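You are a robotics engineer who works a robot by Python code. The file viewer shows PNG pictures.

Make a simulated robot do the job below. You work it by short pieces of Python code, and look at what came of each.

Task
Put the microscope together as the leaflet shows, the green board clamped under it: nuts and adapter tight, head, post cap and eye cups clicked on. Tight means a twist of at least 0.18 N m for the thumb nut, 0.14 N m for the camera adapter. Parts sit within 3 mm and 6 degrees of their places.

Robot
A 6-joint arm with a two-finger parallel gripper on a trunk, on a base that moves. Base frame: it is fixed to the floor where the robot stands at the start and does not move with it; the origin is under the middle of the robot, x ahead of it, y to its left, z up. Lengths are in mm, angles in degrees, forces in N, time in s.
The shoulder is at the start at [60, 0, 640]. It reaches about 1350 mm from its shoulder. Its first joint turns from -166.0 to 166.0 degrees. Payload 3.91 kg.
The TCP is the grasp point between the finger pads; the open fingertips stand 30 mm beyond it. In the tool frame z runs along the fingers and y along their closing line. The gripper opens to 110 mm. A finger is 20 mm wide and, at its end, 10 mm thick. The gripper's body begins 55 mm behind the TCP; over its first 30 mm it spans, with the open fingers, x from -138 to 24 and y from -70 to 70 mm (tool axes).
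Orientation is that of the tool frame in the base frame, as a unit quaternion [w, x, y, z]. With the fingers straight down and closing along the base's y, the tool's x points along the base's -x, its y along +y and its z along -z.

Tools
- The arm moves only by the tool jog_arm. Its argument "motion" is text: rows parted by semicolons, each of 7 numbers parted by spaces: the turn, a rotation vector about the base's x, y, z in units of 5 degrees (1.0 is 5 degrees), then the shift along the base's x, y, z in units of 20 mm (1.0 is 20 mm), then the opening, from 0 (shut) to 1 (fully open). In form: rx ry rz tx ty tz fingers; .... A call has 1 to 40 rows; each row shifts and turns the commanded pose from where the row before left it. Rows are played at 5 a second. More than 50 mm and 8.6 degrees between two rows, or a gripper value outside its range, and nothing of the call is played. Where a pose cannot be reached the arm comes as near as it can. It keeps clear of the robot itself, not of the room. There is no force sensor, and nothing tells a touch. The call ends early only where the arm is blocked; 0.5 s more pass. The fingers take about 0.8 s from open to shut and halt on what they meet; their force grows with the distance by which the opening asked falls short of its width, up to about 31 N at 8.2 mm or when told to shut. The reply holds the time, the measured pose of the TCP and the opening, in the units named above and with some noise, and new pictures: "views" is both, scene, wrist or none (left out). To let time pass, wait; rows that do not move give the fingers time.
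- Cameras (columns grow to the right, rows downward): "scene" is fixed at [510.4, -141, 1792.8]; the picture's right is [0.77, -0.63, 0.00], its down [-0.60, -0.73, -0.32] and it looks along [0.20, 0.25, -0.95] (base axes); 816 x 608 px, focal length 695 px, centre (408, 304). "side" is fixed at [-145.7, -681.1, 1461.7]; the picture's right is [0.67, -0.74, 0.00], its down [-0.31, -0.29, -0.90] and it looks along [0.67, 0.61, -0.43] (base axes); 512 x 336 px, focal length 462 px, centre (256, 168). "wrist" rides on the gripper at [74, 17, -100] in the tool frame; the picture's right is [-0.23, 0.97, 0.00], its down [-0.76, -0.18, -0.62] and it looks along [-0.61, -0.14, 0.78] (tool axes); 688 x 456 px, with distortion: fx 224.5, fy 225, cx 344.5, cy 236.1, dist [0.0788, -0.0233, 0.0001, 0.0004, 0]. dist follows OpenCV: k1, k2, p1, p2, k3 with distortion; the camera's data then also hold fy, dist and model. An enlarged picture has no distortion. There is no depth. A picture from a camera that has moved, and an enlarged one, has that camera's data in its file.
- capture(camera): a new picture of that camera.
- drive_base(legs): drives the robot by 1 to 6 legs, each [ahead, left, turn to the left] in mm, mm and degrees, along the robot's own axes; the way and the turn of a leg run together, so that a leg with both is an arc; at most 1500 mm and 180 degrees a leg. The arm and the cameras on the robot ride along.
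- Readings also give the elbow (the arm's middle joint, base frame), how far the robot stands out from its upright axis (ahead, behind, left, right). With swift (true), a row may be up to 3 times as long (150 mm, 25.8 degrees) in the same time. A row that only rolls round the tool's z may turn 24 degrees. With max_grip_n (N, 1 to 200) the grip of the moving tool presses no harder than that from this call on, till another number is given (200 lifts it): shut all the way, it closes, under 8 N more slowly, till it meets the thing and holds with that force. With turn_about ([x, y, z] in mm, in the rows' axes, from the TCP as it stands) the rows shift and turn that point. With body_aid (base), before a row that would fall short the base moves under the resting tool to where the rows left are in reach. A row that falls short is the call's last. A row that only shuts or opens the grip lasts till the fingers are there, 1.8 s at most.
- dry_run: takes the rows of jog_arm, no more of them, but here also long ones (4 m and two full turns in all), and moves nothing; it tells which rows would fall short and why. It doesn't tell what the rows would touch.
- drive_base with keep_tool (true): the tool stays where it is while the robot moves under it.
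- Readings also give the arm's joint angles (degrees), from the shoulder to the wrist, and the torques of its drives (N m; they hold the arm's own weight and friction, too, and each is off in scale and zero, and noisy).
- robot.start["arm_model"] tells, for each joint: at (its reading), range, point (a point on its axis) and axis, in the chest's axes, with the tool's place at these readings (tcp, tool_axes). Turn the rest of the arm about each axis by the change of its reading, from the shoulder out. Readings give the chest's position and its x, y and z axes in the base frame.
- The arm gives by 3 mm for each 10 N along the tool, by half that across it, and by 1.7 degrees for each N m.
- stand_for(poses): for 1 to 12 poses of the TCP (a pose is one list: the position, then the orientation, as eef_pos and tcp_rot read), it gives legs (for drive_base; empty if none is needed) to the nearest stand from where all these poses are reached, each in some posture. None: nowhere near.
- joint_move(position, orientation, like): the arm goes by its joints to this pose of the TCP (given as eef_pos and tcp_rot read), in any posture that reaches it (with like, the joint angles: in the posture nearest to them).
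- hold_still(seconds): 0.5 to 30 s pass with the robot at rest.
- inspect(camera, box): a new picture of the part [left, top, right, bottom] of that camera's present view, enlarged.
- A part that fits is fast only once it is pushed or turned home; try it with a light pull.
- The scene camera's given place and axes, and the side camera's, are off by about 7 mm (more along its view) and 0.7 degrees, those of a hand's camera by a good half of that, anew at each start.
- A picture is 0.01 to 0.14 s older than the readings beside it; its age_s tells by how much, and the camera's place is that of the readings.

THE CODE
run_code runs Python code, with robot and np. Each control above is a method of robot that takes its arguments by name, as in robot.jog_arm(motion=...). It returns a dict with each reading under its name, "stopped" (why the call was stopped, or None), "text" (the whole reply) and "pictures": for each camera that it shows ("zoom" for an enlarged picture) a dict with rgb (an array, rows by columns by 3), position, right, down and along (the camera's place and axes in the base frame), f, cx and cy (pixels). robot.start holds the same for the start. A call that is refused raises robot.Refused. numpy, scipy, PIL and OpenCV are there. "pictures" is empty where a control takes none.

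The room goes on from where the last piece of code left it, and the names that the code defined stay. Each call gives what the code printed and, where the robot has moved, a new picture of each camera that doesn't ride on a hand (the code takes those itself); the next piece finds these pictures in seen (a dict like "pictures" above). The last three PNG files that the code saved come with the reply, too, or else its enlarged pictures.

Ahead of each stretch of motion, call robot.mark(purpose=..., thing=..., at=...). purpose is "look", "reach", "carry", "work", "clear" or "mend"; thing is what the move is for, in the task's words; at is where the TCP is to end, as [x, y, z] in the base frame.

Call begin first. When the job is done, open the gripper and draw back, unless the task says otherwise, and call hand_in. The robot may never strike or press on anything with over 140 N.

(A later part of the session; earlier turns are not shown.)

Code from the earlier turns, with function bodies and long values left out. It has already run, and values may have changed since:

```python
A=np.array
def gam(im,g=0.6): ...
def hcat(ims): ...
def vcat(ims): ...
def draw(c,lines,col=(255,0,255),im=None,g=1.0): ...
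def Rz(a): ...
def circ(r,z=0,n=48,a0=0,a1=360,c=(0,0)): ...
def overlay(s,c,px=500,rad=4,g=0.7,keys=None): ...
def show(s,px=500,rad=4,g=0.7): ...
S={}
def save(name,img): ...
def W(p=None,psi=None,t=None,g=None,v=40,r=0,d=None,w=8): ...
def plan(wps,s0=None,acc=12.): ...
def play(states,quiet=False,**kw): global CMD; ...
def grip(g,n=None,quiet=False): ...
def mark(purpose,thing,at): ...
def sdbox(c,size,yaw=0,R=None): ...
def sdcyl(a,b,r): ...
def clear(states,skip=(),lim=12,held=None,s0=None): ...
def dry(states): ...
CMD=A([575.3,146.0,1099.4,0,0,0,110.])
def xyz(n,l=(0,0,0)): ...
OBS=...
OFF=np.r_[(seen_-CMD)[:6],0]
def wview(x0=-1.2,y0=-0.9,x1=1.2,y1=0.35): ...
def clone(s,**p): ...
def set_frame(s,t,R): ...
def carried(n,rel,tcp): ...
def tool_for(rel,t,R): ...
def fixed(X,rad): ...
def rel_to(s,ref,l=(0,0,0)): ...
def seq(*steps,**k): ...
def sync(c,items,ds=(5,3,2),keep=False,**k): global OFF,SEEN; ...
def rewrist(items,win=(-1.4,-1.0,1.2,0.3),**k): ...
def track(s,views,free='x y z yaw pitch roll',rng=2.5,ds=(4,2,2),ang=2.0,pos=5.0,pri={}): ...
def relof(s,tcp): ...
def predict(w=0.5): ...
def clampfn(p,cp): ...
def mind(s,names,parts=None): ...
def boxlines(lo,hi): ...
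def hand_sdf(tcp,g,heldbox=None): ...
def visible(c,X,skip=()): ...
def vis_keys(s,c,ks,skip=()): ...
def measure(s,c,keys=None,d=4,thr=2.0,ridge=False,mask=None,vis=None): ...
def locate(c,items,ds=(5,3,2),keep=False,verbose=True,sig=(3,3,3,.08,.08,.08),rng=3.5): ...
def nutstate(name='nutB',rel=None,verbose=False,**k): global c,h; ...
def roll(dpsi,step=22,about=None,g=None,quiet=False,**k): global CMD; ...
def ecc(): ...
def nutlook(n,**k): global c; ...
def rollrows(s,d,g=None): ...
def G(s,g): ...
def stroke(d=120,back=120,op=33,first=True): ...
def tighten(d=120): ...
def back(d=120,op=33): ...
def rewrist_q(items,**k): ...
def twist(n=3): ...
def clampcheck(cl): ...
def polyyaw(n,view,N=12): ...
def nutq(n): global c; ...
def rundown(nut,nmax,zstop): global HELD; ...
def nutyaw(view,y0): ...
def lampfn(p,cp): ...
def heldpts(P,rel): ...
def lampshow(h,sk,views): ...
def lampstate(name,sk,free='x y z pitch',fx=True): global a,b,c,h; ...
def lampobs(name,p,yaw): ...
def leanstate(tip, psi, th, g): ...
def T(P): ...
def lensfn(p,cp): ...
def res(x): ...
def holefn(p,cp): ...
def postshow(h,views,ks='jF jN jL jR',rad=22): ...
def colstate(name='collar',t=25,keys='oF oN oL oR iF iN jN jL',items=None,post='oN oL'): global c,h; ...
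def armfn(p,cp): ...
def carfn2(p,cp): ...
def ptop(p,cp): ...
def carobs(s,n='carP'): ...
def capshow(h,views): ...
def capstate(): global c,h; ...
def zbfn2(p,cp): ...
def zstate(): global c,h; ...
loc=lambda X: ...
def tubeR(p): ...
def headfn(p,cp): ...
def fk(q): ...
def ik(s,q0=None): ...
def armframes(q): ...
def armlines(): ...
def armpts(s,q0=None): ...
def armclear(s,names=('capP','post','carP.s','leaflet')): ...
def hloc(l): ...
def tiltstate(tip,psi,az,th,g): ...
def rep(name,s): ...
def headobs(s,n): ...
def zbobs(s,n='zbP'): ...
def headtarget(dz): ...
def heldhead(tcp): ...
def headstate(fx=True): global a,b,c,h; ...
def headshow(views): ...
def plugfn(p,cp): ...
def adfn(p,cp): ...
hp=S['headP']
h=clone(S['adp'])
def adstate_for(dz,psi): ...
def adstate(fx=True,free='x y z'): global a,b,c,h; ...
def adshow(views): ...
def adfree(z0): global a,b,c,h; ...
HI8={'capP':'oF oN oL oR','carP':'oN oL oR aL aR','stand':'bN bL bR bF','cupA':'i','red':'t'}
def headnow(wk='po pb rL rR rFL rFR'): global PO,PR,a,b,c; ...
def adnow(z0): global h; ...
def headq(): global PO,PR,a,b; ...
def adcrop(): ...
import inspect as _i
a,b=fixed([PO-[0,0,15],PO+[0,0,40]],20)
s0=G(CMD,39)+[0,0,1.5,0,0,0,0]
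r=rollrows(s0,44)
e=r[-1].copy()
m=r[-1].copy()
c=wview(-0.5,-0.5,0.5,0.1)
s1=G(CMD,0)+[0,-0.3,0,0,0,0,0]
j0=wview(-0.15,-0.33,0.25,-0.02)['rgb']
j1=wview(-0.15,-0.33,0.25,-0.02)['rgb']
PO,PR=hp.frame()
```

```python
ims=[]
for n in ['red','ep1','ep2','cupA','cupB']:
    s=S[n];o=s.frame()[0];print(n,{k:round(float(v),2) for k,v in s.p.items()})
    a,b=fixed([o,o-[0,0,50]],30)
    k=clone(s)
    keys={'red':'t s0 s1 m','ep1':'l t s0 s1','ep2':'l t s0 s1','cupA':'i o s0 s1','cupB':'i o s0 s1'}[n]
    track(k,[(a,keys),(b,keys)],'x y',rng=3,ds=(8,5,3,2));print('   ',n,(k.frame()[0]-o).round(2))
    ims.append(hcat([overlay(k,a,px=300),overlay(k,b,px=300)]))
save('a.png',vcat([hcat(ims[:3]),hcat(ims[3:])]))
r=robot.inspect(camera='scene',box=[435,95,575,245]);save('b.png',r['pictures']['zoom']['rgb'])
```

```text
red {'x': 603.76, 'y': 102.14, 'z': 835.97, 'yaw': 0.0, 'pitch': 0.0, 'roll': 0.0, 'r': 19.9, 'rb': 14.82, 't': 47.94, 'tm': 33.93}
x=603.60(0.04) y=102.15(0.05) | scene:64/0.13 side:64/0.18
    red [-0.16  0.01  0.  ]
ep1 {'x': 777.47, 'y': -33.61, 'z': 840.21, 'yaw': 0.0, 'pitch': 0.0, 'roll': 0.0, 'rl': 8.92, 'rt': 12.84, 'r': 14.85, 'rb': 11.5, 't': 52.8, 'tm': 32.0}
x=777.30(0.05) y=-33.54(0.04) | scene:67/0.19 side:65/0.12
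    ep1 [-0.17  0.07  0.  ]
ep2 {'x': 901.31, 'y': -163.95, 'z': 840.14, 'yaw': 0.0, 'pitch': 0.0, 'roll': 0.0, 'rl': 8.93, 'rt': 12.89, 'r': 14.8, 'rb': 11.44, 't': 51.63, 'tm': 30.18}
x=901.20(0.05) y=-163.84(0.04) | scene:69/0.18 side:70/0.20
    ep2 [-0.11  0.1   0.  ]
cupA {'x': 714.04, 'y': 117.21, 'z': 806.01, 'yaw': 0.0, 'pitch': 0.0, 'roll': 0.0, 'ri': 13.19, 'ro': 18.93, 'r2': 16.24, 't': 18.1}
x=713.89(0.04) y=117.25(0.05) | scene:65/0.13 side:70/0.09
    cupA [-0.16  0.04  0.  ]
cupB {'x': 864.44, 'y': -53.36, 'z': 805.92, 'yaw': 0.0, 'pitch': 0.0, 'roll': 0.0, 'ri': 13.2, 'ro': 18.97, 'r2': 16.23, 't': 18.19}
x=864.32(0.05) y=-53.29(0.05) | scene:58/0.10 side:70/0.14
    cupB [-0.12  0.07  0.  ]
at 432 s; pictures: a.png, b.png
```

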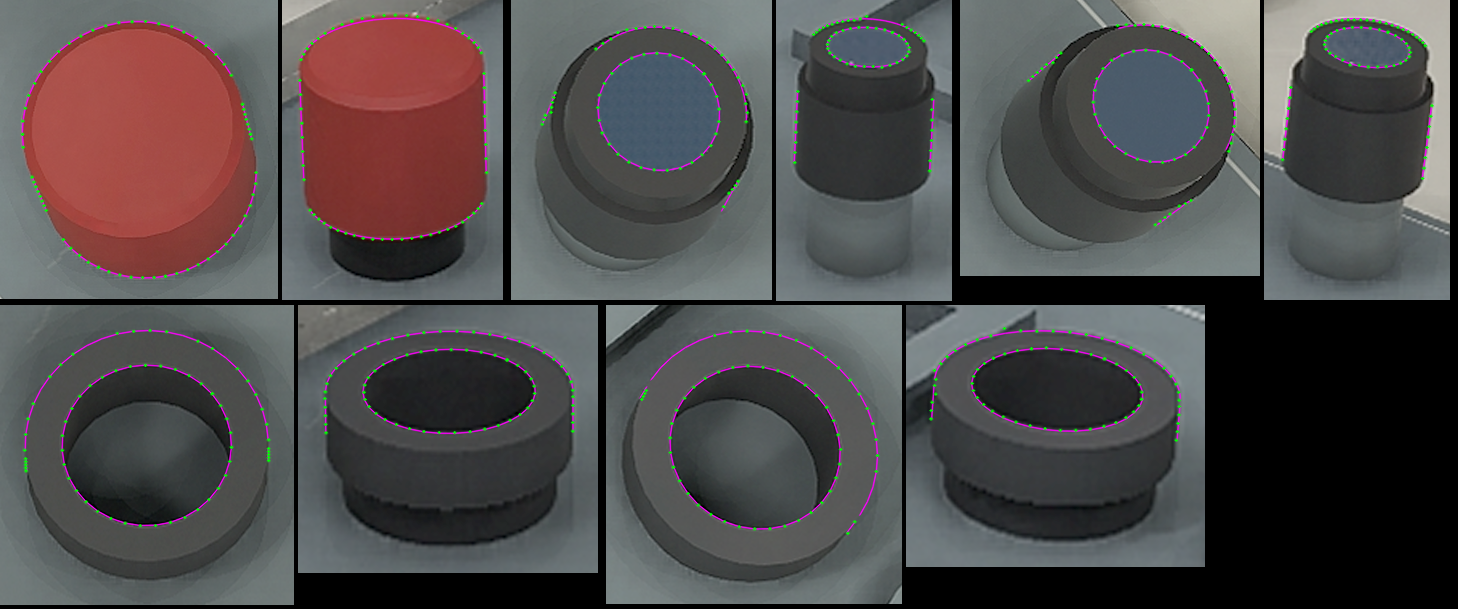

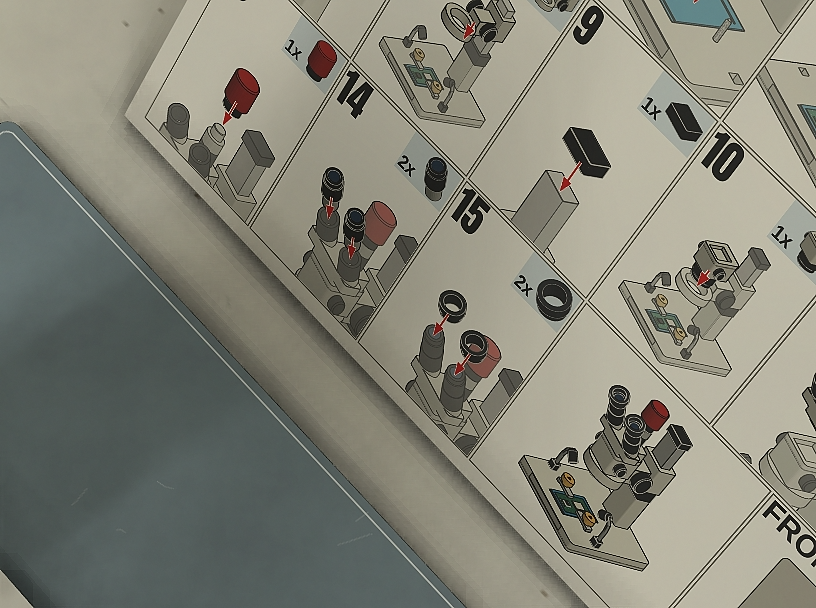

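```python
headobs(hp,'headP');S['headP']=hp
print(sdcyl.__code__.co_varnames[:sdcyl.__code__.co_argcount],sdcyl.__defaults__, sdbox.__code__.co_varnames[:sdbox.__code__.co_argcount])
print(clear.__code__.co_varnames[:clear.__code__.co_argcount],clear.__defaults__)
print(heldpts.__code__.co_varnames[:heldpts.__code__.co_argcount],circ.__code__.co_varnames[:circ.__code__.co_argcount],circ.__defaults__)
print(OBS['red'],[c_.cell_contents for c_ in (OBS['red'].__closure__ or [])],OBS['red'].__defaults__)
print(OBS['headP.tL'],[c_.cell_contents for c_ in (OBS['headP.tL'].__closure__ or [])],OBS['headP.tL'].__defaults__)
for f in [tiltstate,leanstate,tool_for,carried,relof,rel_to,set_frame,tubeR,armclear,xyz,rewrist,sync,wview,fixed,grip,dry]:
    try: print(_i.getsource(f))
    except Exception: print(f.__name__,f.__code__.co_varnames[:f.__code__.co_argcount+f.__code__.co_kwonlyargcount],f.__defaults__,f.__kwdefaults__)
print(OFF)
```

```text
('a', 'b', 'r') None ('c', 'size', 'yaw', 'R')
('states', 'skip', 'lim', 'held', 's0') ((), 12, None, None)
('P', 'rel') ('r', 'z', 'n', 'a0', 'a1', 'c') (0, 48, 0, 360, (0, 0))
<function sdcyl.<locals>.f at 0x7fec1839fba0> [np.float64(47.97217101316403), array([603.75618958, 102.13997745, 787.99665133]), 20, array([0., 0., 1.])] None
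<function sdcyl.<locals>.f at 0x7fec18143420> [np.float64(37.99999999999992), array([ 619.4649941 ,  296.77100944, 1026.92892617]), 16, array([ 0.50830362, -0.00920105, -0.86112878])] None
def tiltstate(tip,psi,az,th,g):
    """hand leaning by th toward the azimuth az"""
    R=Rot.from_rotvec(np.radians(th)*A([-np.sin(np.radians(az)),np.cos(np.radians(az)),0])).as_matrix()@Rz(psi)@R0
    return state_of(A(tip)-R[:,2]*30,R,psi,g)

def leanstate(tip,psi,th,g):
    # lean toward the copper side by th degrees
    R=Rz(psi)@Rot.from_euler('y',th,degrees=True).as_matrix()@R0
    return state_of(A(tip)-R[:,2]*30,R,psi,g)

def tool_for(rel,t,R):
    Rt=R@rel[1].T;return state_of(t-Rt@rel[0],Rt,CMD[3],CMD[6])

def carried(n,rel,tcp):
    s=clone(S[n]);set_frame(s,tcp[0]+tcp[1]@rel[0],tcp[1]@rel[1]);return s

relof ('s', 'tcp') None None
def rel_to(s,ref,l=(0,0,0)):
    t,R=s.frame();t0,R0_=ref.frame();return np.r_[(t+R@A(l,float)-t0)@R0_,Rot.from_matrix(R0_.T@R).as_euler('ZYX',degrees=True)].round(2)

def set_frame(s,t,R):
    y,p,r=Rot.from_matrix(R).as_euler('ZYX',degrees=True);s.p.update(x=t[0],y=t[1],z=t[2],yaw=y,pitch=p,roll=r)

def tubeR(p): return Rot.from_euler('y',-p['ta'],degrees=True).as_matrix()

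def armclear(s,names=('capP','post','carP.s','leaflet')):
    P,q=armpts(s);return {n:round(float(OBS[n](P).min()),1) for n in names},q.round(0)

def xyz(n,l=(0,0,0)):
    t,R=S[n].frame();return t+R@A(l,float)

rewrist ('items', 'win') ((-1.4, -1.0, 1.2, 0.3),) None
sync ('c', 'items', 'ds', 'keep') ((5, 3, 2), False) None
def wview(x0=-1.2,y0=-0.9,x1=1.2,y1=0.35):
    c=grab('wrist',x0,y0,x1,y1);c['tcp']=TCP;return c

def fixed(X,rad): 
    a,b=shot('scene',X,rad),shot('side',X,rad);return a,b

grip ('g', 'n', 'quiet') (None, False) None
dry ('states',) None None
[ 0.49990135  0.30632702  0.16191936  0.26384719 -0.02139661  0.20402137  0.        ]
at 432 s; pictures: none, as the robot has not moved
```

```python
OBS['adpP.b']=sdcyl(PO,PO+PR[:,2]*17.2,15);OBS['adpP.s']=sdcyl(PO,PO+PR[:,2]*29.2,10)
rp=xyz('red');rp[:2]=[603.68,102.15]
s0=G(CMD,40)
wps=[W([674.5,264.8,1085],-3,(0,0),g=46,r=12),W([640,150,1085],-8,(0,0),g=58,r=45),W([rp[0],rp[1],990],-10,(0,0),g=60,r=50),W([rp[0],rp[1],880],-10,(0,0),g=60)]
st=plan(wps,s0);print(len(st));print(np.array(st).round(0))
clear(st,skip=(),lim=30,s0=s0)
e=st[-1].copy();e[2]=834
clear([e],lim=30,s0=st[-1])
print(armclear(e,('capP','post','headP.tR','headP.bar','headP.tL')),armclear(st[-1],('capP','post','headP.tR','headP.bar','headP.tL')))
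```

```text
12
[[ 674.  265. 1048.   -3.    0.   -0.   42.]
 [ 674.  265. 1074.   -3.    0.   -0.   45.]
 [ 666.  236. 1085.   -4.    0.    0.   49.]
 [ 655.  199. 1085.   -6.    0.    0.   53.]
 [ 642.  162. 1079.   -7.    0.    0.   57.]
 [ 628.  135. 1055.   -9.    0.    0.   59.]
 [ 616.  118. 1021.   -9.    0.    0.   59.]
 [ 607.  107.  985.  -10.    0.    0.   60.]
 [ 604.  102.  946.  -10.    0.    0.   60.]
 [ 604.  102.  913.  -10.    0.    0.   60.]
 [ 604.  102.  890.  -10.    0.    0.   60.]
 [ 604.  102.  880.  -10.    0.    0.   60.]]
clearance: fing-adpP.s 4.9@[672, 255, 1078, -3], fing-adpP.b 5.2@[674, 265, 1039, -2], fing-headP.port 5.2@[674, 265, 1039, -2], fing-headP.tR 13.9@[674, 265, 1039, -2], fing-headP.tL 15.0@[674, 265, 1039, -2], fing-headP.box 15.6@[674, 265, 1039, -2], fing-headP.bar 16.2@[674, 265, 1039, -2], fing-red 17.2@[604, 102, 880, -10]
clearance: fing-red 10.0@[604, 102, 865, -10], fing-blk1 11.3@[604, 102, 834, -10], fing-mat 16.1@[604, 102, 834, -10], fing-stand 22.3@[604, 102, 834, -10], body-lampR.a 24.8@[604, 102, 834, -10]
({'capP': 154.9, 'post': 159.6, 'headP.tR': 68.3, 'headP.bar': 72.4, 'headP.tL': 130.1}, array([-11.,  -1.,   0., 116.,   0.,  65.,  21.])) ({'capP': 161.7, 'post': 167.1, 'headP.tR': 77.8, 'headP.bar': 94.6, 'headP.tL': 136.4}, array([-11.,  -3.,   0., 113.,   0.,  70.,  21.]))
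at 432 s; pictures: none, as the robot has not moved
```

```python
mark('clear','camera adapter',[674.5,265,1092])
play([G(CMD,40)+[0,0,-0.5,0,0,0,0]],True)
wps=[W([674.5,265,1096],-3,(0,0),g=48,r=10),W([640,150,1090],-8,(0,0),g=58,r=45),W([rp[0],rp[1],990],-10,(0,0),g=60,r=50),W([rp[0],rp[1],876],-10,(0,0),g=60)]
st=plan(wps);clear(st,lim=12)
mark('reach','red camera',[rp[0],rp[1],834])
play(st)
c=rewrist({'red':'t','stand':'bN bR','cupA':'i','cupB':'i','ep1':'l'})
k=clone(S['red']);track(k,[(c,'t s0 s1')],'x y',rng=2,ds=(6,3,2));print(relof(k,c['tcp'])[0],OFF)
save('c.png',overlay(k,c,px=600))
headq()
```

```text
clearance: fing-adpP.b 5.2@[674, 265, 1038, -2], fing-headP.port 5.2@[674, 265, 1038, -2], fing-adpP.s 10.2@[674, 265, 1038, -2]
t=436.4 meas [602.8, 101.2, 874.2, -10.1, 0.0, 0.0, 59.2] err [-0.88, -0.95, -1.8, -0.1, 0.0, 0.0] tq [-0.03, -23.63, -0.32, -20.33, -0.01, -0.49, -0.06] j6 20.6 
view k [ 0.48  0.19  1.18 -0.13  0.06  0.1 ] sd [0.2  0.16 0.13] red:24/1.05 stand:18/0.24 cupA:23/0.16
seen [604.52 100.46 873.61 -10.     0.13  -0.03  59.2 ] seen-meas [ 1.72 -0.74 -0.59  0.1   0.13 -0.03] seen-cmd [ 0.84 -1.69 -2.39 -0.    0.13 -0.03]
x=603.95(0.05) y=102.08(0.04) | wrist:34/0.35
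[ 0.84660252  1.4086817  37.64172164] [ 0.84177845 -1.69045313 -2.39270315 -0.0013449   0.12977536 -0.03215123  0.        ]
   head [ 18.35   0.5  207.2   -0.32  -0.69   0.14] adapter top 18.5
at 436 s; pictures: scene, side, c.png
```

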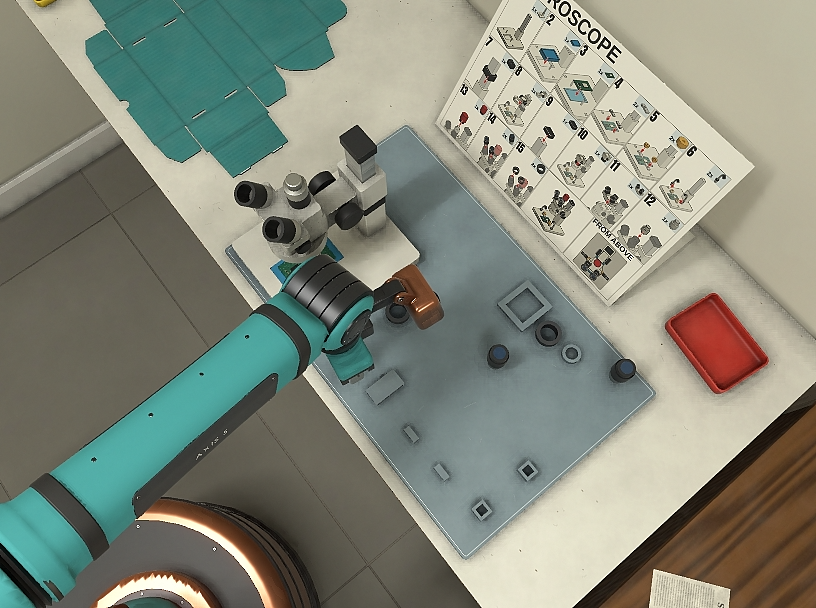

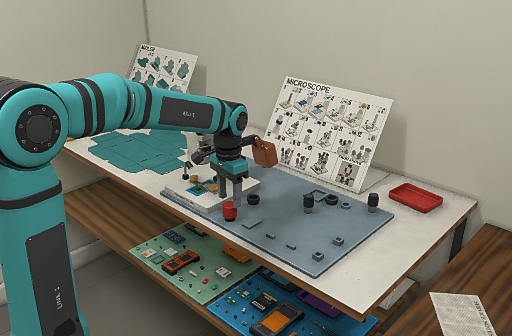

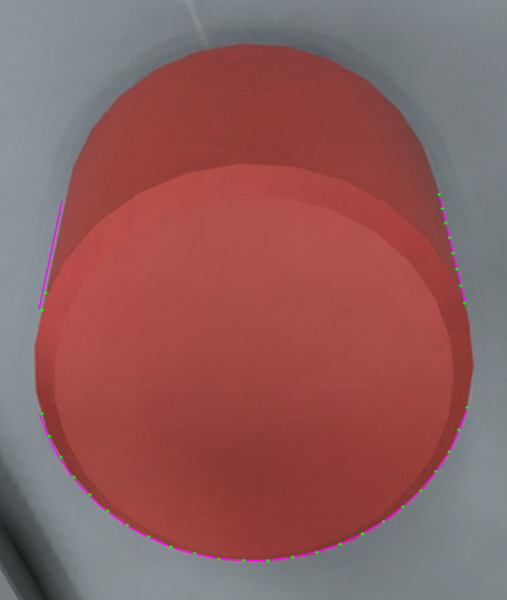

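```python
p=CMD[:3]+[-0.5,1.3,0];p[2]=835
st=plan([W(p,-10,(0,0),g=52,v=25)]);play(st)
c=rewrist({'red':'t','stand':'bN bR','cupA':'i','cupB':'i','ep1':'l'})
k=clone(S['red']);track(k,[(c,'t s0 s1 m')],'x y',rng=2,ds=(6,3,2));print(relof(k,c['tcp'])[0],OFF)
save('c.png',overlay(k,c,px=600))
```

```text
t=437.7 meas [602.0, 101.5, 834.9, -10.1, -0.1, 0.12, 51.9] err [-1.18, -1.95, -0.1, -0.1, -0.1, 0.12] tq [1.47, -24.04, -0.46, -20.54, 0.2, -0.45, -0.06] j6 20.7 
view k [0.45 0.03 2.01 0.01 0.03 0.12] sd [0.16 0.19 0.14] red:23/0.58 stand:17/0.23
seen [603.58 101.38 834.08  -9.98   0.17   0.26  51.9 ] seen-meas [ 1.58 -0.12 -0.82  0.12  0.27  0.13] seen-cmd [ 0.4  -2.07 -0.92  0.02  0.17  0.26]
x=604.37(0.03) y=102.09(0.03) | wrist:43/0.64
[-0.63897056  0.84353743 -1.88583149] [ 0.40181935 -2.0737614  -0.91565449  0.0218347   0.16986061  0.25581307  0.        ]
at 438 s; pictures: scene, side, c.png
```

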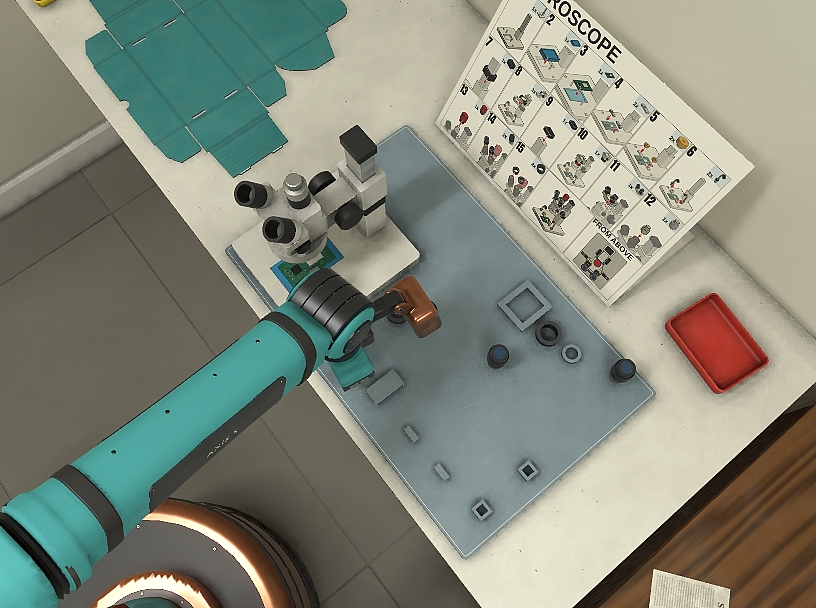

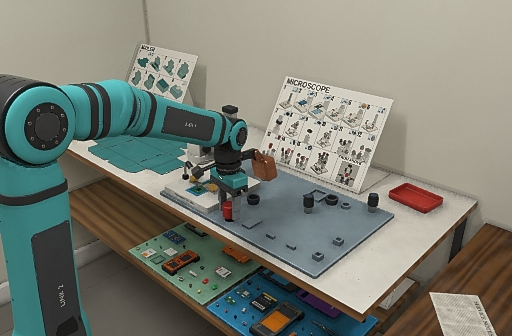

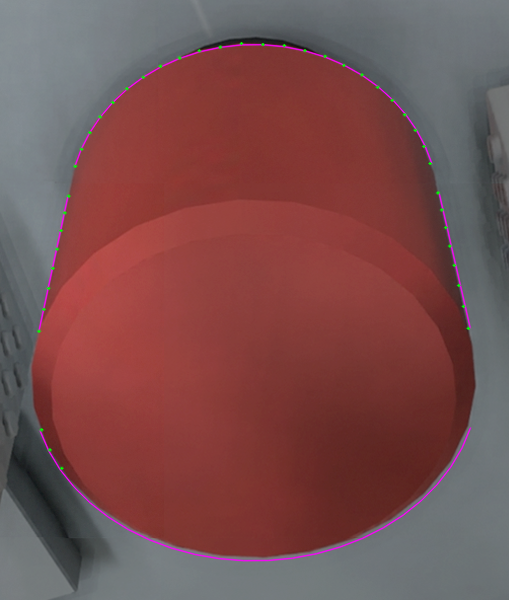

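```python
play([G(CMD,0)+[0,0.5,0,0,0,0,0]])
redfn0=S['red'].fn
def redfn(p,cp):
    d=dict(redfn0(p,cp));d['t']=d['t']+A([0,0,-p['ch']]);d['tt']=circ(p['rtt'],0,40)
    az=np.degrees(np.arctan2(cp[1],cp[0]));d['tn']=circ(p['r'],-p['ch'],24,az-65,az+65);d['nb']=circ(p['rb'],-p['t'],10,az-20,az+20);return d
S['red'].fn=redfn;S['red'].p.update(ch=2.0,rtt=18.0)
c=rewrist({'stand':'bN bR bL','cupA':'i','cupB':'i','ep1':'l','lampR':'' } if False else {'stand':'bN bR','cupA':'i','cupB':'i','ep1':'l'})
a,b=fixed([rp,rp-[0,0,50]],30)
k=clone(S['red']);track(k,[(c,'t tt tn s0 s1 m'),(b,'m s0 s1 b u0 u1')],'x y z ch rtt r tm',rng=1.5,ds=(6,3,2));print(relof(k,c['tcp'])[0],OFF)
save('c.png',hcat([overlay(k,c,px=600),overlay(k,b,px=600)]))
```

```text
t=438.5 meas [602.4, 103.4, 835.9, -9.98, -0.09, 0.24, 38.2] err [-0.78, -0.55, 0.9, 0.02, -0.09, 0.24] tq [0.52, -24.64, -0.21, -20.53, -0.02, -0.4, -0.16] j6 20.9 
view k [ 0.33  0.86  0.3  -0.01  0.03 -0.03] sd [1.08 1.28 2.51] stand:17/0.14
seen [603.82 103.14 834.86  -9.98  -0.05   0.34  38.2 ] seen-meas [ 1.42 -0.26 -1.04  0.01  0.04  0.1 ] seen-cmd [ 0.64 -0.81 -0.14  0.02 -0.05  0.34]
x=604.55(0.09) y=103.11(0.04) z=836.21(0.13) ch=1.95(0.09) rtt=17.86(0.03) r=19.87(0.04) tm=34.10(0.12) | wrist:84/0.34 side:51/0.70
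[-0.71971626  0.09440953 -1.35407666] [ 0.63509887 -0.80735496 -0.13797507  0.02441749 -0.05029474  0.33808583  0.        ]
at 439 s; pictures: scene, side, c.png
```

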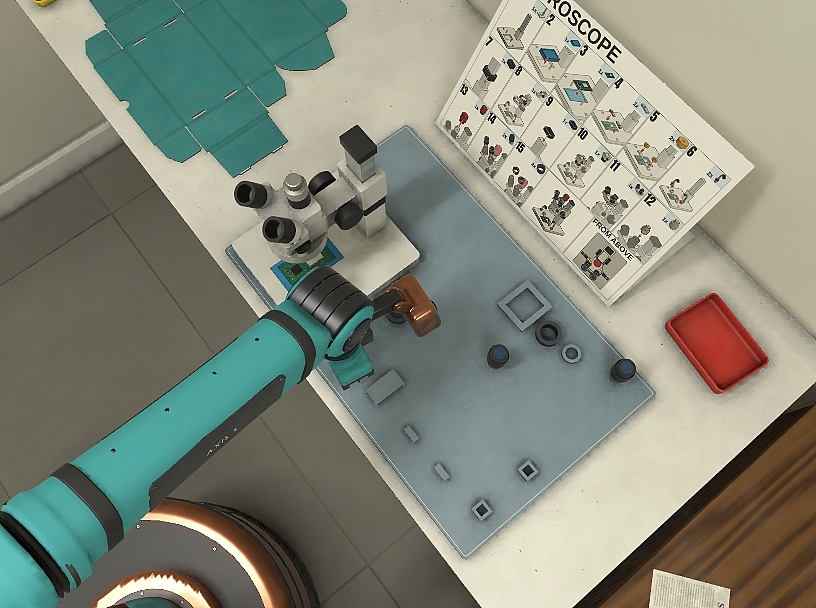

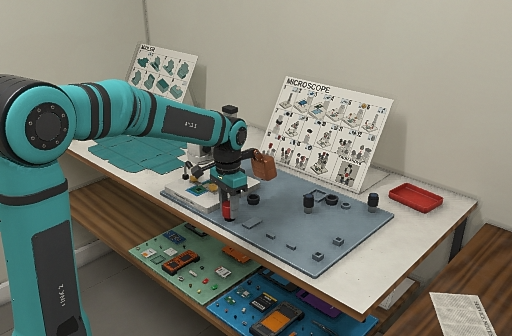

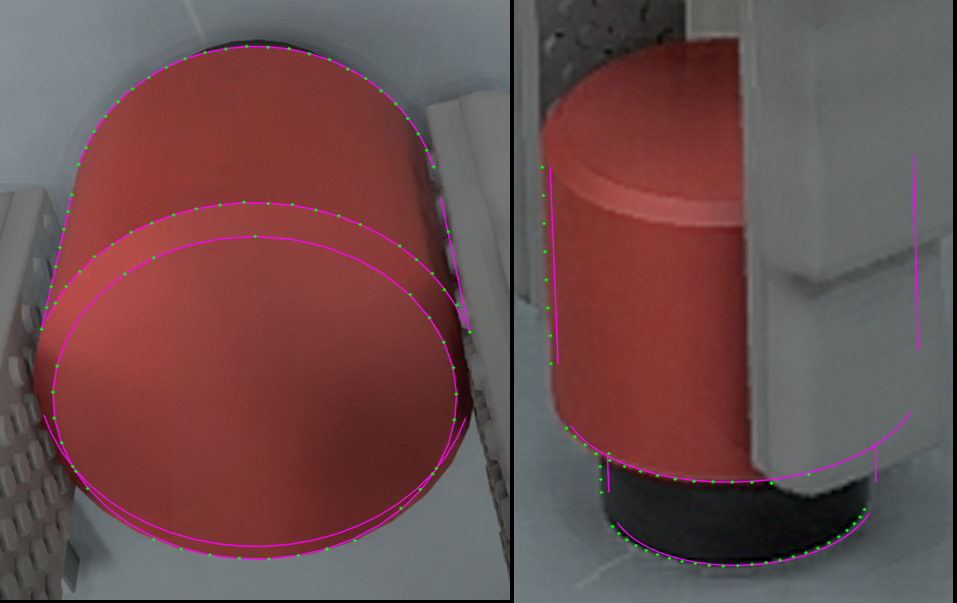

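```python
S['red'].p.update(ch=1.95,rtt=17.86,r=19.87,tm=34.1,t=48.0)
k=clone(S['red']);set_frame(k,A([604.55,103.11,836.1]),np.eye(3));track(k,[(c,'t tt tn s0 s1 m')],'x y z',rng=0,ds=(4,3,2));REL=relof(k,c['tcp']);print(REL[0])
OBS.pop('red');HELD=(heldpts(np.r_[circ(20,0,16),circ(20,-34,16),circ(15,-48,16)],REL),38.2)
HI8.pop('red',None)
Rg=PR@Rz(-2-hp.p['yaw']+10)   # leaves the hand at psi=-2
tg=tool_for(REL,PO+PR[:,2]*(17.1+48+12+5),Rg);print(tg)
wps=[W([CMD[0],CMD[1],990],-10,(0,0),r=50),W([630,140,1112],-7,(0,-0.2),r=45),W([tg[0],tg[1],1114],tg[3],tg[4:6],r=12),W(tg[:3],tg[3],tg[4:6],v=20)]
st=plan(wps);print(np.array(st).round(0));clear(st,lim=25,held=HELD)
```

```text
x=604.56(0.04) y=103.10(0.03) z=836.19(0.08) | wrist:85/0.33
[-0.73743866  0.08904186 -1.3341377 ]
[ 672.34417012  264.50583242 1095.95933373   -1.97497735    0.02659883   -0.36141668    0.        ]
[[ 603.  104.  849.  -10.    0.    0.    0.]
 [ 603.  104.  875.  -10.    0.    0.    0.]
 [ 603.  104.  912.  -10.    0.    0.    0.]
 [ 603.  104.  951.  -10.    0.   -0.    0.]
 [ 606.  108.  990.  -10.    0.   -0.    0.]
 [ 612.  115. 1028.   -9.    0.   -0.    0.]
 [ 620.  126. 1065.   -8.    0.   -0.    0.]
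 [ 630.  144. 1098.   -7.    0.   -0.    0.]
 [ 643.  178. 1112.   -5.    0.   -0.    0.]
 [ 655.  215. 1113.   -4.    0.   -0.    0.]
 [ 666.  247. 1114.   -3.    0.   -0.    0.]
 [ 672.  264. 1107.   -2.    0.   -0.    0.]
 [ 672.  265. 1096.   -2.    0.   -0.    0.]]
clearance: held-mat 5.1@[603, 104, 840, -10], held-adpP.s 6.9@[672, 265, 1096, -2], held-adpP.b 16.9@[672, 265, 1096, -2], fing-mat 21.8@[603, 104, 840, -10], fing-adpP.s 23.4@[672, 265, 1096, -2], fing-blk1 24.7@[603, 104, 840, -10]
at 439 s; pictures: none, as the robot has not moved
```

```python
mark('carry','red camera',tg[:3]-[0,0,17])
play(st)
def redstate(fx=True):
    global c,h,a,b
    headq()
    c=rewrist(HI7b,verbose=False);h=carried('red',REL,c['tcp']);track(h,[(c,'t tt tn s0 s1 m')],'x y z',rng=0,ds=(5,3,2),pri=dict(z=0.5))
    r=rel_to(h,hp,(0,0,-48))-[0,0,29.1,0,0,0];print('   neck end rel spigot top',r[[0,1,2,4,5]],'in hand',relof(h,c['tcp'])[0].round(2))
    a,b=fixed([PO-[0,0,10],PO+[0,0,85]],35)
    k=clone(h);track(k,[(b,'m s0 s1 b u0 u1')],'y z',rng=1,ds=(6,3,2));print('   side says',(rel_to(k,hp,(0,0,-48))-[0,0,29.1,0,0,0])[:3])
    return r
HI7b={'headP':'pb tiL toL tiR toR rL rR rFL rFR','capP':'oF oN oL oR','carP':'oN oL oR aL aR','stand':'bN bL bR bF'}
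r=redstate()
save('c.png',hcat([overlay(h,c,px=700,rad=25),overlay(h,b,px=700,rad=25)]))
```

```text
t=442.0 meas [673.0, 264.4, 1094.6, -1.95, -0.11, 0.0, 38.1] err [0.66, -0.11, -1.36, 0.03, -0.14, 0.36] tq [1.3, -35.6, -0.66, -20.77, -0.01, -0.35, -0.14] j6 25.2 
   head [ 18.4    0.57 207.13  -0.31  -0.78   0.06] adapter top 16.85
Traceback (most recent call last):
  File "code233", line 12, in <module>
    r=redstate()
  File "code233", line 6, in redstate
    c=rewrist(HI7b,verbose=False);h=carried('red',REL,c['tcp']);track(h,[(c,'t tt tn s0 s1 m')],'x y z',rng=0,ds=(5,3,2),pri=dict(z=0.5))
ValueError: matmul: Input operand 1 has a mismatch in its core dimension 0, with gufunc signature (n?,k),(k,m?)->(n?,m?) (size 48 is different from 3)
at 442 s; pictures: scene, side, 5887_zoom.png, 5888_zoom.png, 5889_zoom.png
```

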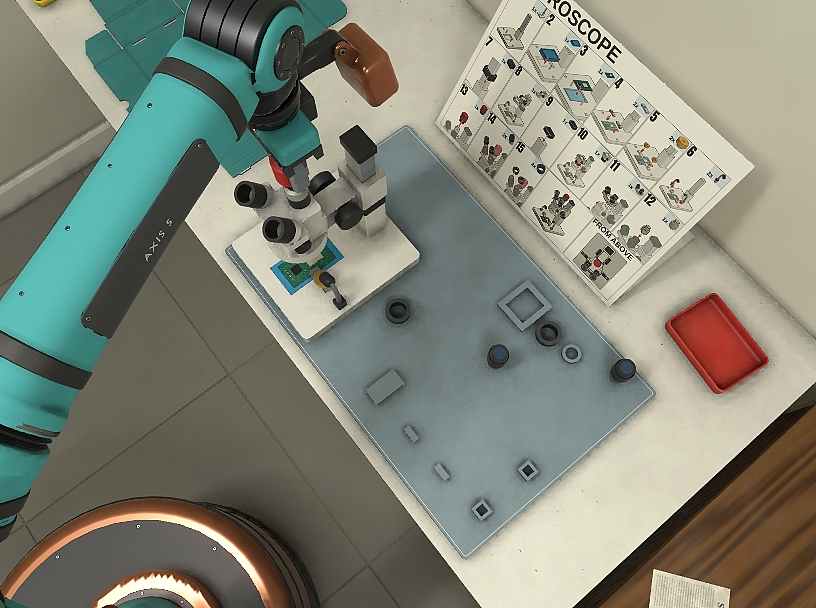

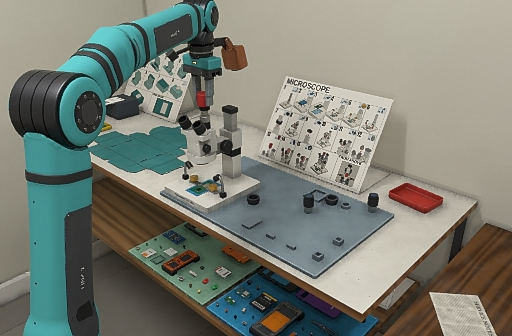

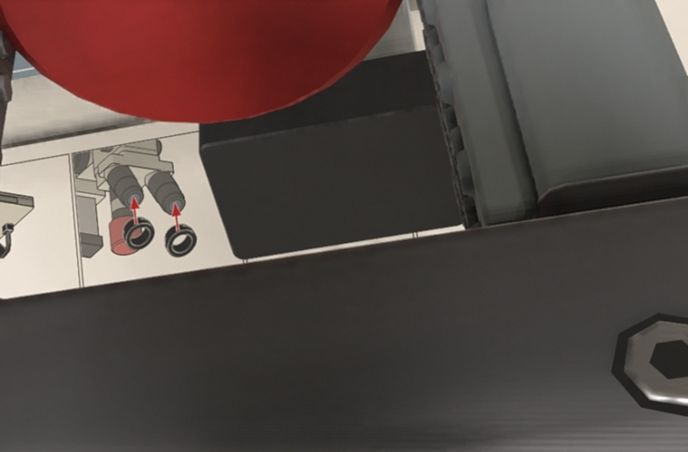

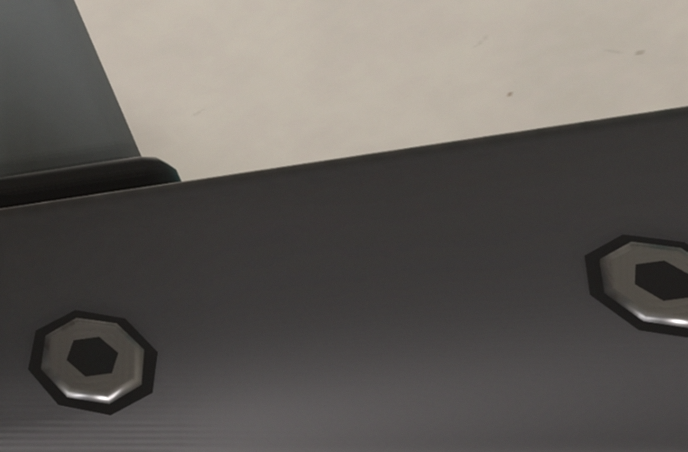

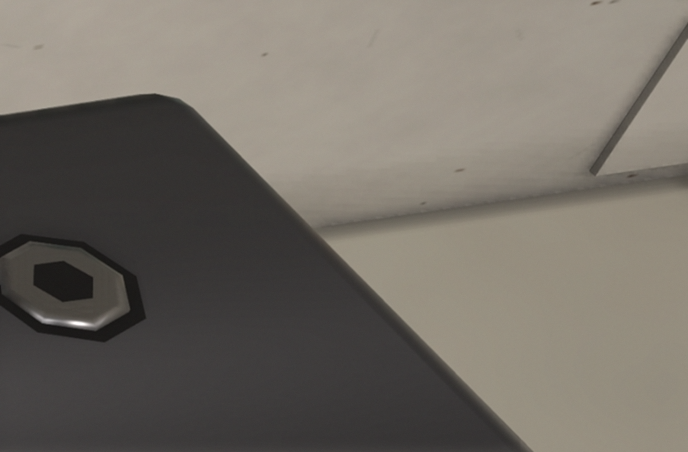

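```python
import traceback
try: c=rewrist(HI7b,verbose=False)
except Exception: traceback.print_exc()
print(REL)
import dis
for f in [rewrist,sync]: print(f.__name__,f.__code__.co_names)
```

```text
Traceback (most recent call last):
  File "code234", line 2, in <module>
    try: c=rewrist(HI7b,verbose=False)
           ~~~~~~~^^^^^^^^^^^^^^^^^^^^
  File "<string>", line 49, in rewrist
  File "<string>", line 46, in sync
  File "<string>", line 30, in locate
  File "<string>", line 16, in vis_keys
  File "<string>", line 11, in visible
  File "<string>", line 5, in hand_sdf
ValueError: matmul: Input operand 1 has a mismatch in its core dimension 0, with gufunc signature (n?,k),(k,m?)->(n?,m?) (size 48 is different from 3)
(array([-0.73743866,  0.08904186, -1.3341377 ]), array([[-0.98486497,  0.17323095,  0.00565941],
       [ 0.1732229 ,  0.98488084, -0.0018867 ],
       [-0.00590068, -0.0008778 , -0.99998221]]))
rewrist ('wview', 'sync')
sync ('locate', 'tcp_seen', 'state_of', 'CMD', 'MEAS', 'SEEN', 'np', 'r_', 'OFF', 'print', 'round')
at 442 s; pictures: 5918_zoom.png, 5919_zoom.png, 5920_zoom.png
```

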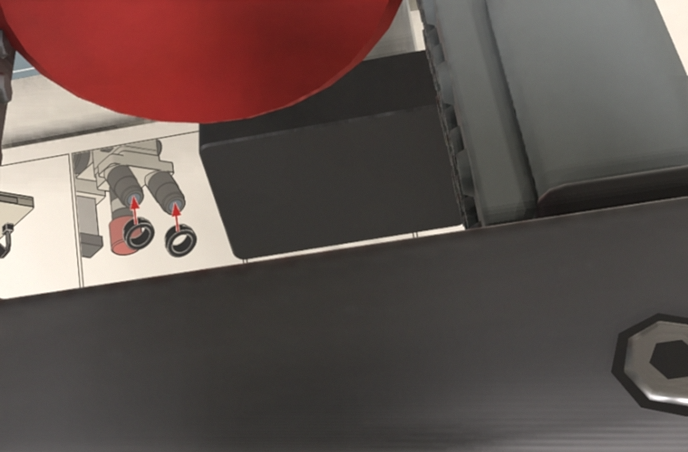

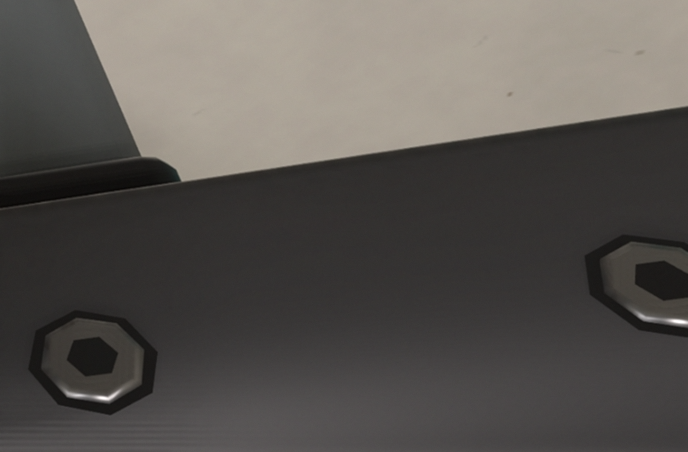

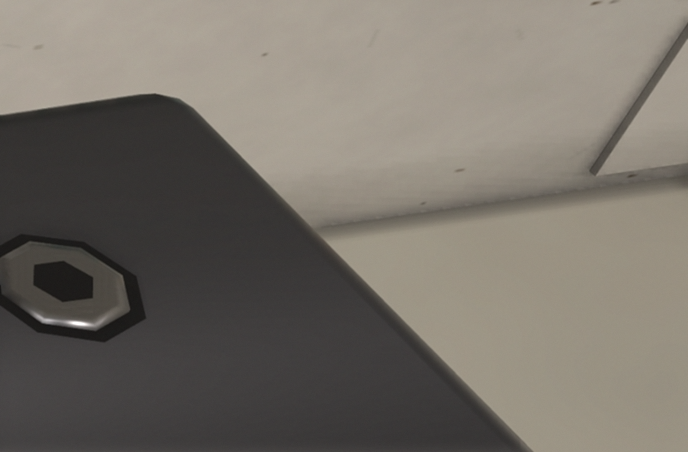

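```python
dis.dis(hand_sdf)
```

```text
2            RESUME                   0

   3            LOAD_FAST                0 (tcp)
                UNPACK_SEQUENCE          2
                STORE_FAST_STORE_FAST   52 (p, R)
                LOAD_CONST               1 ((1, -1))
                GET_ITER
                LOAD_FAST_AND_CLEAR      5 (s)
                SWAP                     2
        L1:     BUILD_LIST               0
                SWAP                     2
                GET_ITER
        L2:     FOR_ITER                20 (to L3)
                STORE_FAST               5 (s)
                LOAD_CONST               2 (0)
                LOAD_FAST_LOAD_FAST     81 (s, g)
                LOAD_CONST               3 (2)
                BINARY_OP               11 (/)
                LOAD_CONST               4 (5)
                BINARY_OP                0 (+)
                BINARY_OP                5 (*)
                LOAD_CONST               5 (17)
                BUILD_LIST               3
                BUILD_LIST               0
                LOAD_CONST               6 ((21, 11, 27))
                LIST_EXTEND              1
                BUILD_TUPLE              2
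                LIST_APPEND              2
                JUMP_BACKWARD           22 (to L2)
        L3:     END_FOR
                POP_TOP
        L4:     SWAP                     2
                STORE_FAST               5 (s)
                LOAD_CONST               1 ((1, -1))
                GET_ITER
                LOAD_FAST_AND_CLEAR      5 (s)
                SWAP                     2
        L5:     BUILD_LIST               0
                SWAP                     2
                GET_ITER
        L6:     FOR_ITER                20 (to L7)
                STORE_FAST               5 (s)
                LOAD_CONST               2 (0)
                LOAD_FAST_LOAD_FAST     81 (s, g)
                LOAD_CONST               3 (2)
                BINARY_OP               11 (/)
                LOAD_CONST               7 (7.5)
                BINARY_OP                0 (+)
                BINARY_OP                5 (*)
                LOAD_CONST               8 (-25)
                BUILD_LIST               3
                BUILD_LIST               0
                LOAD_CONST               9 ((21, 16, 61))
                LIST_EXTEND              1
                BUILD_TUPLE              2
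                LIST_APPEND              2
                JUMP_BACKWARD           22 (to L6)
        L7:     END_FOR
                POP_TOP
        L8:     SWAP                     2
                STORE_FAST               5 (s)
                BINARY_OP                0 (+)
                BUILD_LIST               0
                LOAD_CONST              10 ((0, 0, -80))
                LIST_EXTEND              1
                BUILD_LIST               0
                LOAD_CONST              11 ((47, 112, 50))
                LIST_EXTEND              1
                BUILD_TUPLE              2
                BUILD_LIST               0
                LOAD_CONST              12 ((-43, 0, -77))
                LIST_EXTEND              1
                BUILD_LIST               0
                LOAD_CONST              13 ((38, 40, 45))
                LIST_EXTEND              1
                BUILD_TUPLE              2
                BUILD_LIST               0
                LOAD_CONST              14 ((-112, 0, -90))
                LIST_EXTEND              1
                BUILD_LIST               0
                LOAD_CONST              15 ((54, 80, 70))
                LIST_EXTEND              1
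                BUILD_TUPLE              2
                BUILD_LIST               3
                BINARY_OP                0 (+)
                STORE_FAST               6 (B)

   4            LOAD_FAST                2 (heldbox)
                POP_JUMP_IF_NONE        17 (to L9)
                LOAD_FAST                6 (B)
                LOAD_ATTR                1 (append + NULL|self)
                LOAD_FAST                2 (heldbox)
                CALL                     1
                POP_TOP

   5    L9:     LOAD_FAST                6 (B)
                GET_ITER
                LOAD_FAST_AND_CLEAR      7 (c_)
                LOAD_FAST_AND_CLEAR      8 (sz)
                SWAP                     3
       L10:     BUILD_LIST               0
                SWAP                     2
                GET_ITER
       L11:     FOR_ITER                34 (to L12)
                UNPACK_SEQUENCE          2
                STORE_FAST_STORE_FAST  120 (c_, sz)
                LOAD_GLOBAL              3 (sdbox + NULL)
                LOAD_FAST_LOAD_FAST     52 (p, R)
                LOAD_GLOBAL              5 (A + NULL)
                LOAD_FAST                7 (c_)
                LOAD_GLOBAL              6 (float)
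                CALL                     2
                BINARY_OP                4 (@)
                BINARY_OP                0 (+)
                LOAD_FAST_LOAD_FAST    132 (sz, R)
                LOAD_CONST              16 (('R',))
                CALL_KW                  3
                LIST_APPEND              2
                JUMP_BACKWARD           36 (to L11)
       L12:     END_FOR
                POP_TOP
       L13:     SWAP                     3
                STORE_FAST               8 (sz)
                STORE_FAST               7 (c_)
                RETURN_VALUE

  --   L14:     SWAP                     2
                POP_TOP

   3            SWAP                     2
                STORE_FAST               5 (s)
                RERAISE                  0

  --   L15:     SWAP                     2
                POP_TOP

   3            SWAP                     2
                STORE_FAST               5 (s)
                RERAISE                  0

  --   L16:     SWAP                     2
                POP_TOP

   5            SWAP                     3
                STORE_FAST               8 (sz)
                STORE_FAST               7 (c_)
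                RERAISE                  0
ExceptionTable:
  L1 to L4 -> L14 [2]
  L5 to L8 -> L15 [3]
  L10 to L13 -> L16 [3]
at 442 s; pictures: none, as the robot has not moved
```

```python
HPT=HELD;HELD=([-0.7,0,20],[40,40,44])
r=redstate()
save('c.png',hcat([overlay(h,c,px=700,rad=25),overlay(h,b,px=700,rad=25)]));print(OFF,SEEN)
```

```text
head [ 18.4    0.58 207.13  -0.31  -0.79   0.05] adapter top 16.86
seen [ 672.29  263.72 1096.29   -1.81   -0.17   -0.16   38.1 ] seen-meas [-0.71 -0.68  1.69  0.13 -0.05 -0.16] seen-cmd [-0.06 -0.79  0.33  0.16 -0.19  0.21]
x=673.06(0.05) y=263.78(0.02) z=1097.57(0.09) | wrist:90/0.32
   neck end rel spigot top [-0.15 -1.09  5.33  0.32 -0.05] in hand [-0.77  0.08 -1.28]
y=263.42(0.17) z=1097.33(0.10) | side:62/0.14
   side says [ 0.16 -1.44  5.09]
[-0.0581274  -0.78811569  0.32610429  0.16174173 -0.19263635  0.20519271  0.        ] [ 672.28604272  263.71771673 1096.28543803   -1.81323562   -0.16603753   -0.15622396   38.1       ]
at 442 s; pictures: c.png
```

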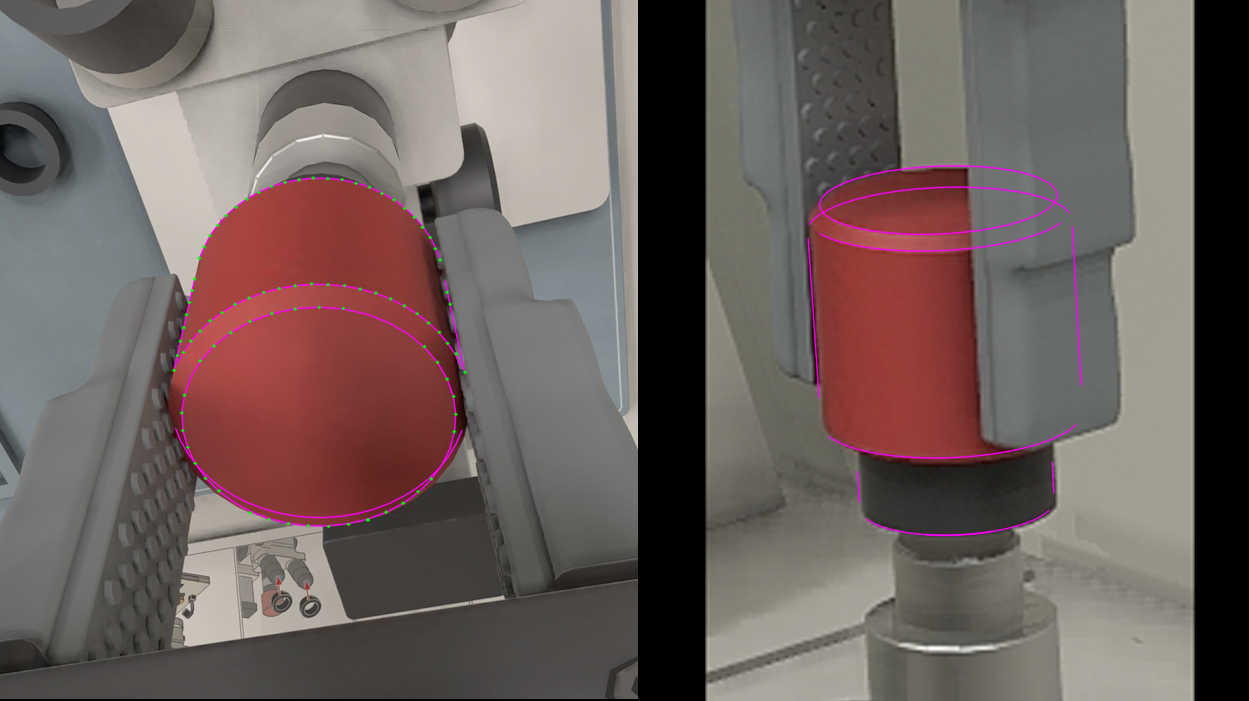

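```python
k=clone(S['adp']);set_frame(k,PO+PR[:,2]*17.2,PR)
print(k.fn(k.p,A([-70,0,100.])).keys())
track(k,[(c,'sb on b')],'x y',rng=1,ds=(6,3,2));print(rel_to(k,hp))
k2=clone(S['adp']);set_frame(k2,PO+PR[:,2]*17.2,PR);track(k2,[(b,'sb on b s0 s1 u0 u1') if 's0' in k.fn(k.p,A([-70,0,100.])) else (b,'sb on b')],'y z',rng=1,ds=(6,3,2));print(rel_to(k2,hp))
save('c.png',hcat([overlay(k,c,px=600,rad=5),overlay(k2,b,px=600,rad=5)]))
seq((0.1,1.1,-3.0))
r=redstate()
```

```text
dict_keys(['tf', 'tn', 'sb', 'on', 'b', 'ss0', 'ss1', 's0', 's1', 'e', 'u0', 'u1'])
x=673.77(0.03) y=264.91(0.04) | wrist:65/0.53
[-0.1   0.09 17.2  -0.    0.    0.  ]
y=264.70(0.15) z=1032.06(0.09) | side:89/0.22
[ 0.1  -0.11 16.92 -0.    0.    0.  ]
t=442.6 meas [672.7, 265.3, 1094.5, -1.95, -0.11, 0.0, 38.1] err [0.24, -0.3, 1.54, 0.03, -0.14, 0.36] tq [0.77, -34.63, -0.8, -21.48, 0.04, -0.5, -0.16] j6 25.3 
   head [ 18.4    0.59 207.12  -0.3   -0.78   0.05] adapter top 16.9
seen [ 671.92  264.2  1093.93   -1.8    -0.17   -0.17   38.1 ] seen-meas [-0.78 -1.1  -0.57  0.14 -0.06 -0.17] seen-cmd [-0.54 -1.4   0.97  0.17 -0.2   0.19]
x=672.68(0.05) y=264.27(0.02) z=1095.23(0.09) | wrist:89/0.32
   neck end rel spigot top [-0.56 -0.62  3.01  0.3  -0.07] in hand [-0.77  0.08 -1.29]
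y=263.99(0.17) z=1094.93(0.10) | side:61/0.20
   side says [-0.16 -0.88  2.7 ]
at 443 s; pictures: scene, side, c.png
```

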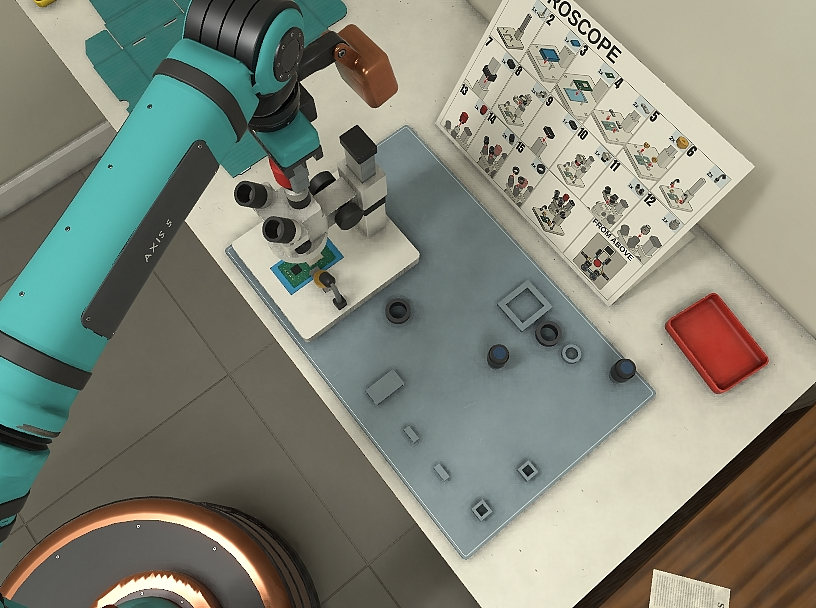

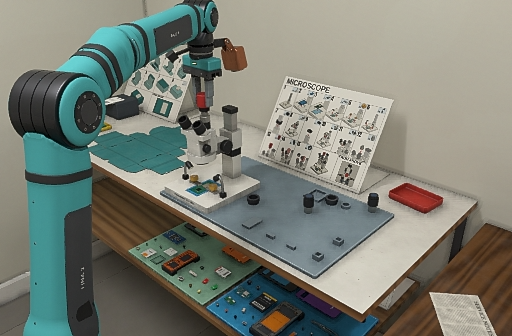

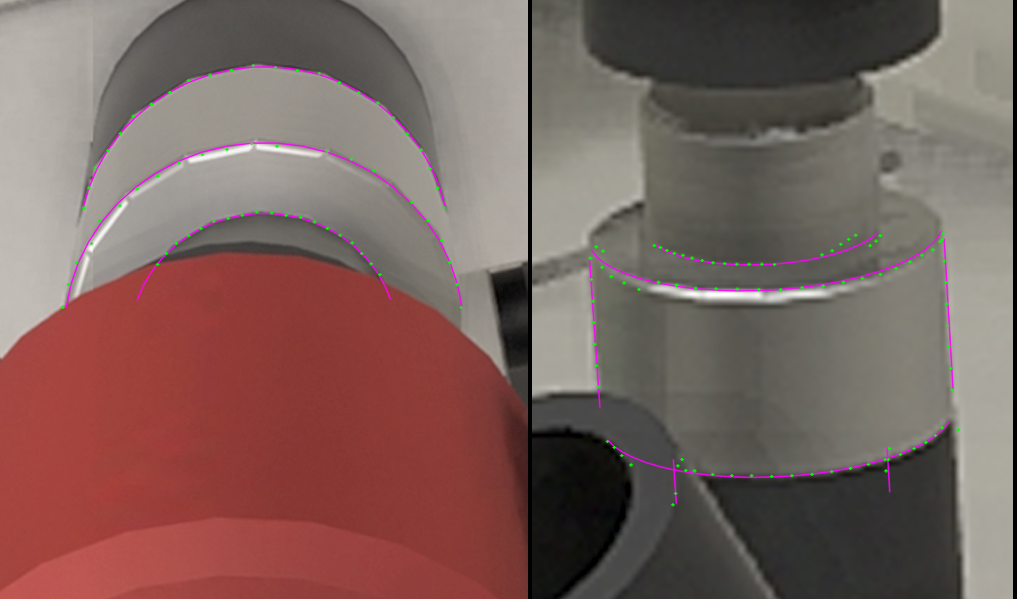

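```python
seq((0.45,0.75,-2.0),(0,0,-3.8))
r=redstate();save('c.png',hcat([overlay(h,c,px=600,rad=15),overlay(h,b,px=600,rad=15)]))
```

```text
t=443.6 meas [672.6, 266.0, 1087.9, -1.95, -0.11, 0.0, 38.1] err [-0.33, -0.35, 0.74, 0.03, -0.14, 0.36] tq [-0.59, -33.44, -0.6, -20.93, 0.3, -0.56, -0.07] j6 25.4 
   head [ 18.41   0.71 207.12  -0.33  -0.77   0.  ] adapter top 16.97
seen [ 672.64  265.56 1088.46   -1.84   -0.3    -0.1    38.1 ] seen-meas [ 0.04 -0.44  0.56  0.11 -0.19 -0.1 ] seen-cmd [-0.29 -0.78  1.3   0.14 -0.33  0.26]
x=673.42(0.05) y=265.62(0.02) z=1089.74(0.09) | wrist:89/0.36
   neck end rel spigot top [ 0.    0.48 -2.48  0.36 -0.14] in hand [-0.78  0.07 -1.28]
y=265.21(0.17) z=1089.52(0.10) | side:62/0.12
   side says [ 0.21  0.07 -2.7 ]
at 444 s; pictures: scene, side, c.png
```

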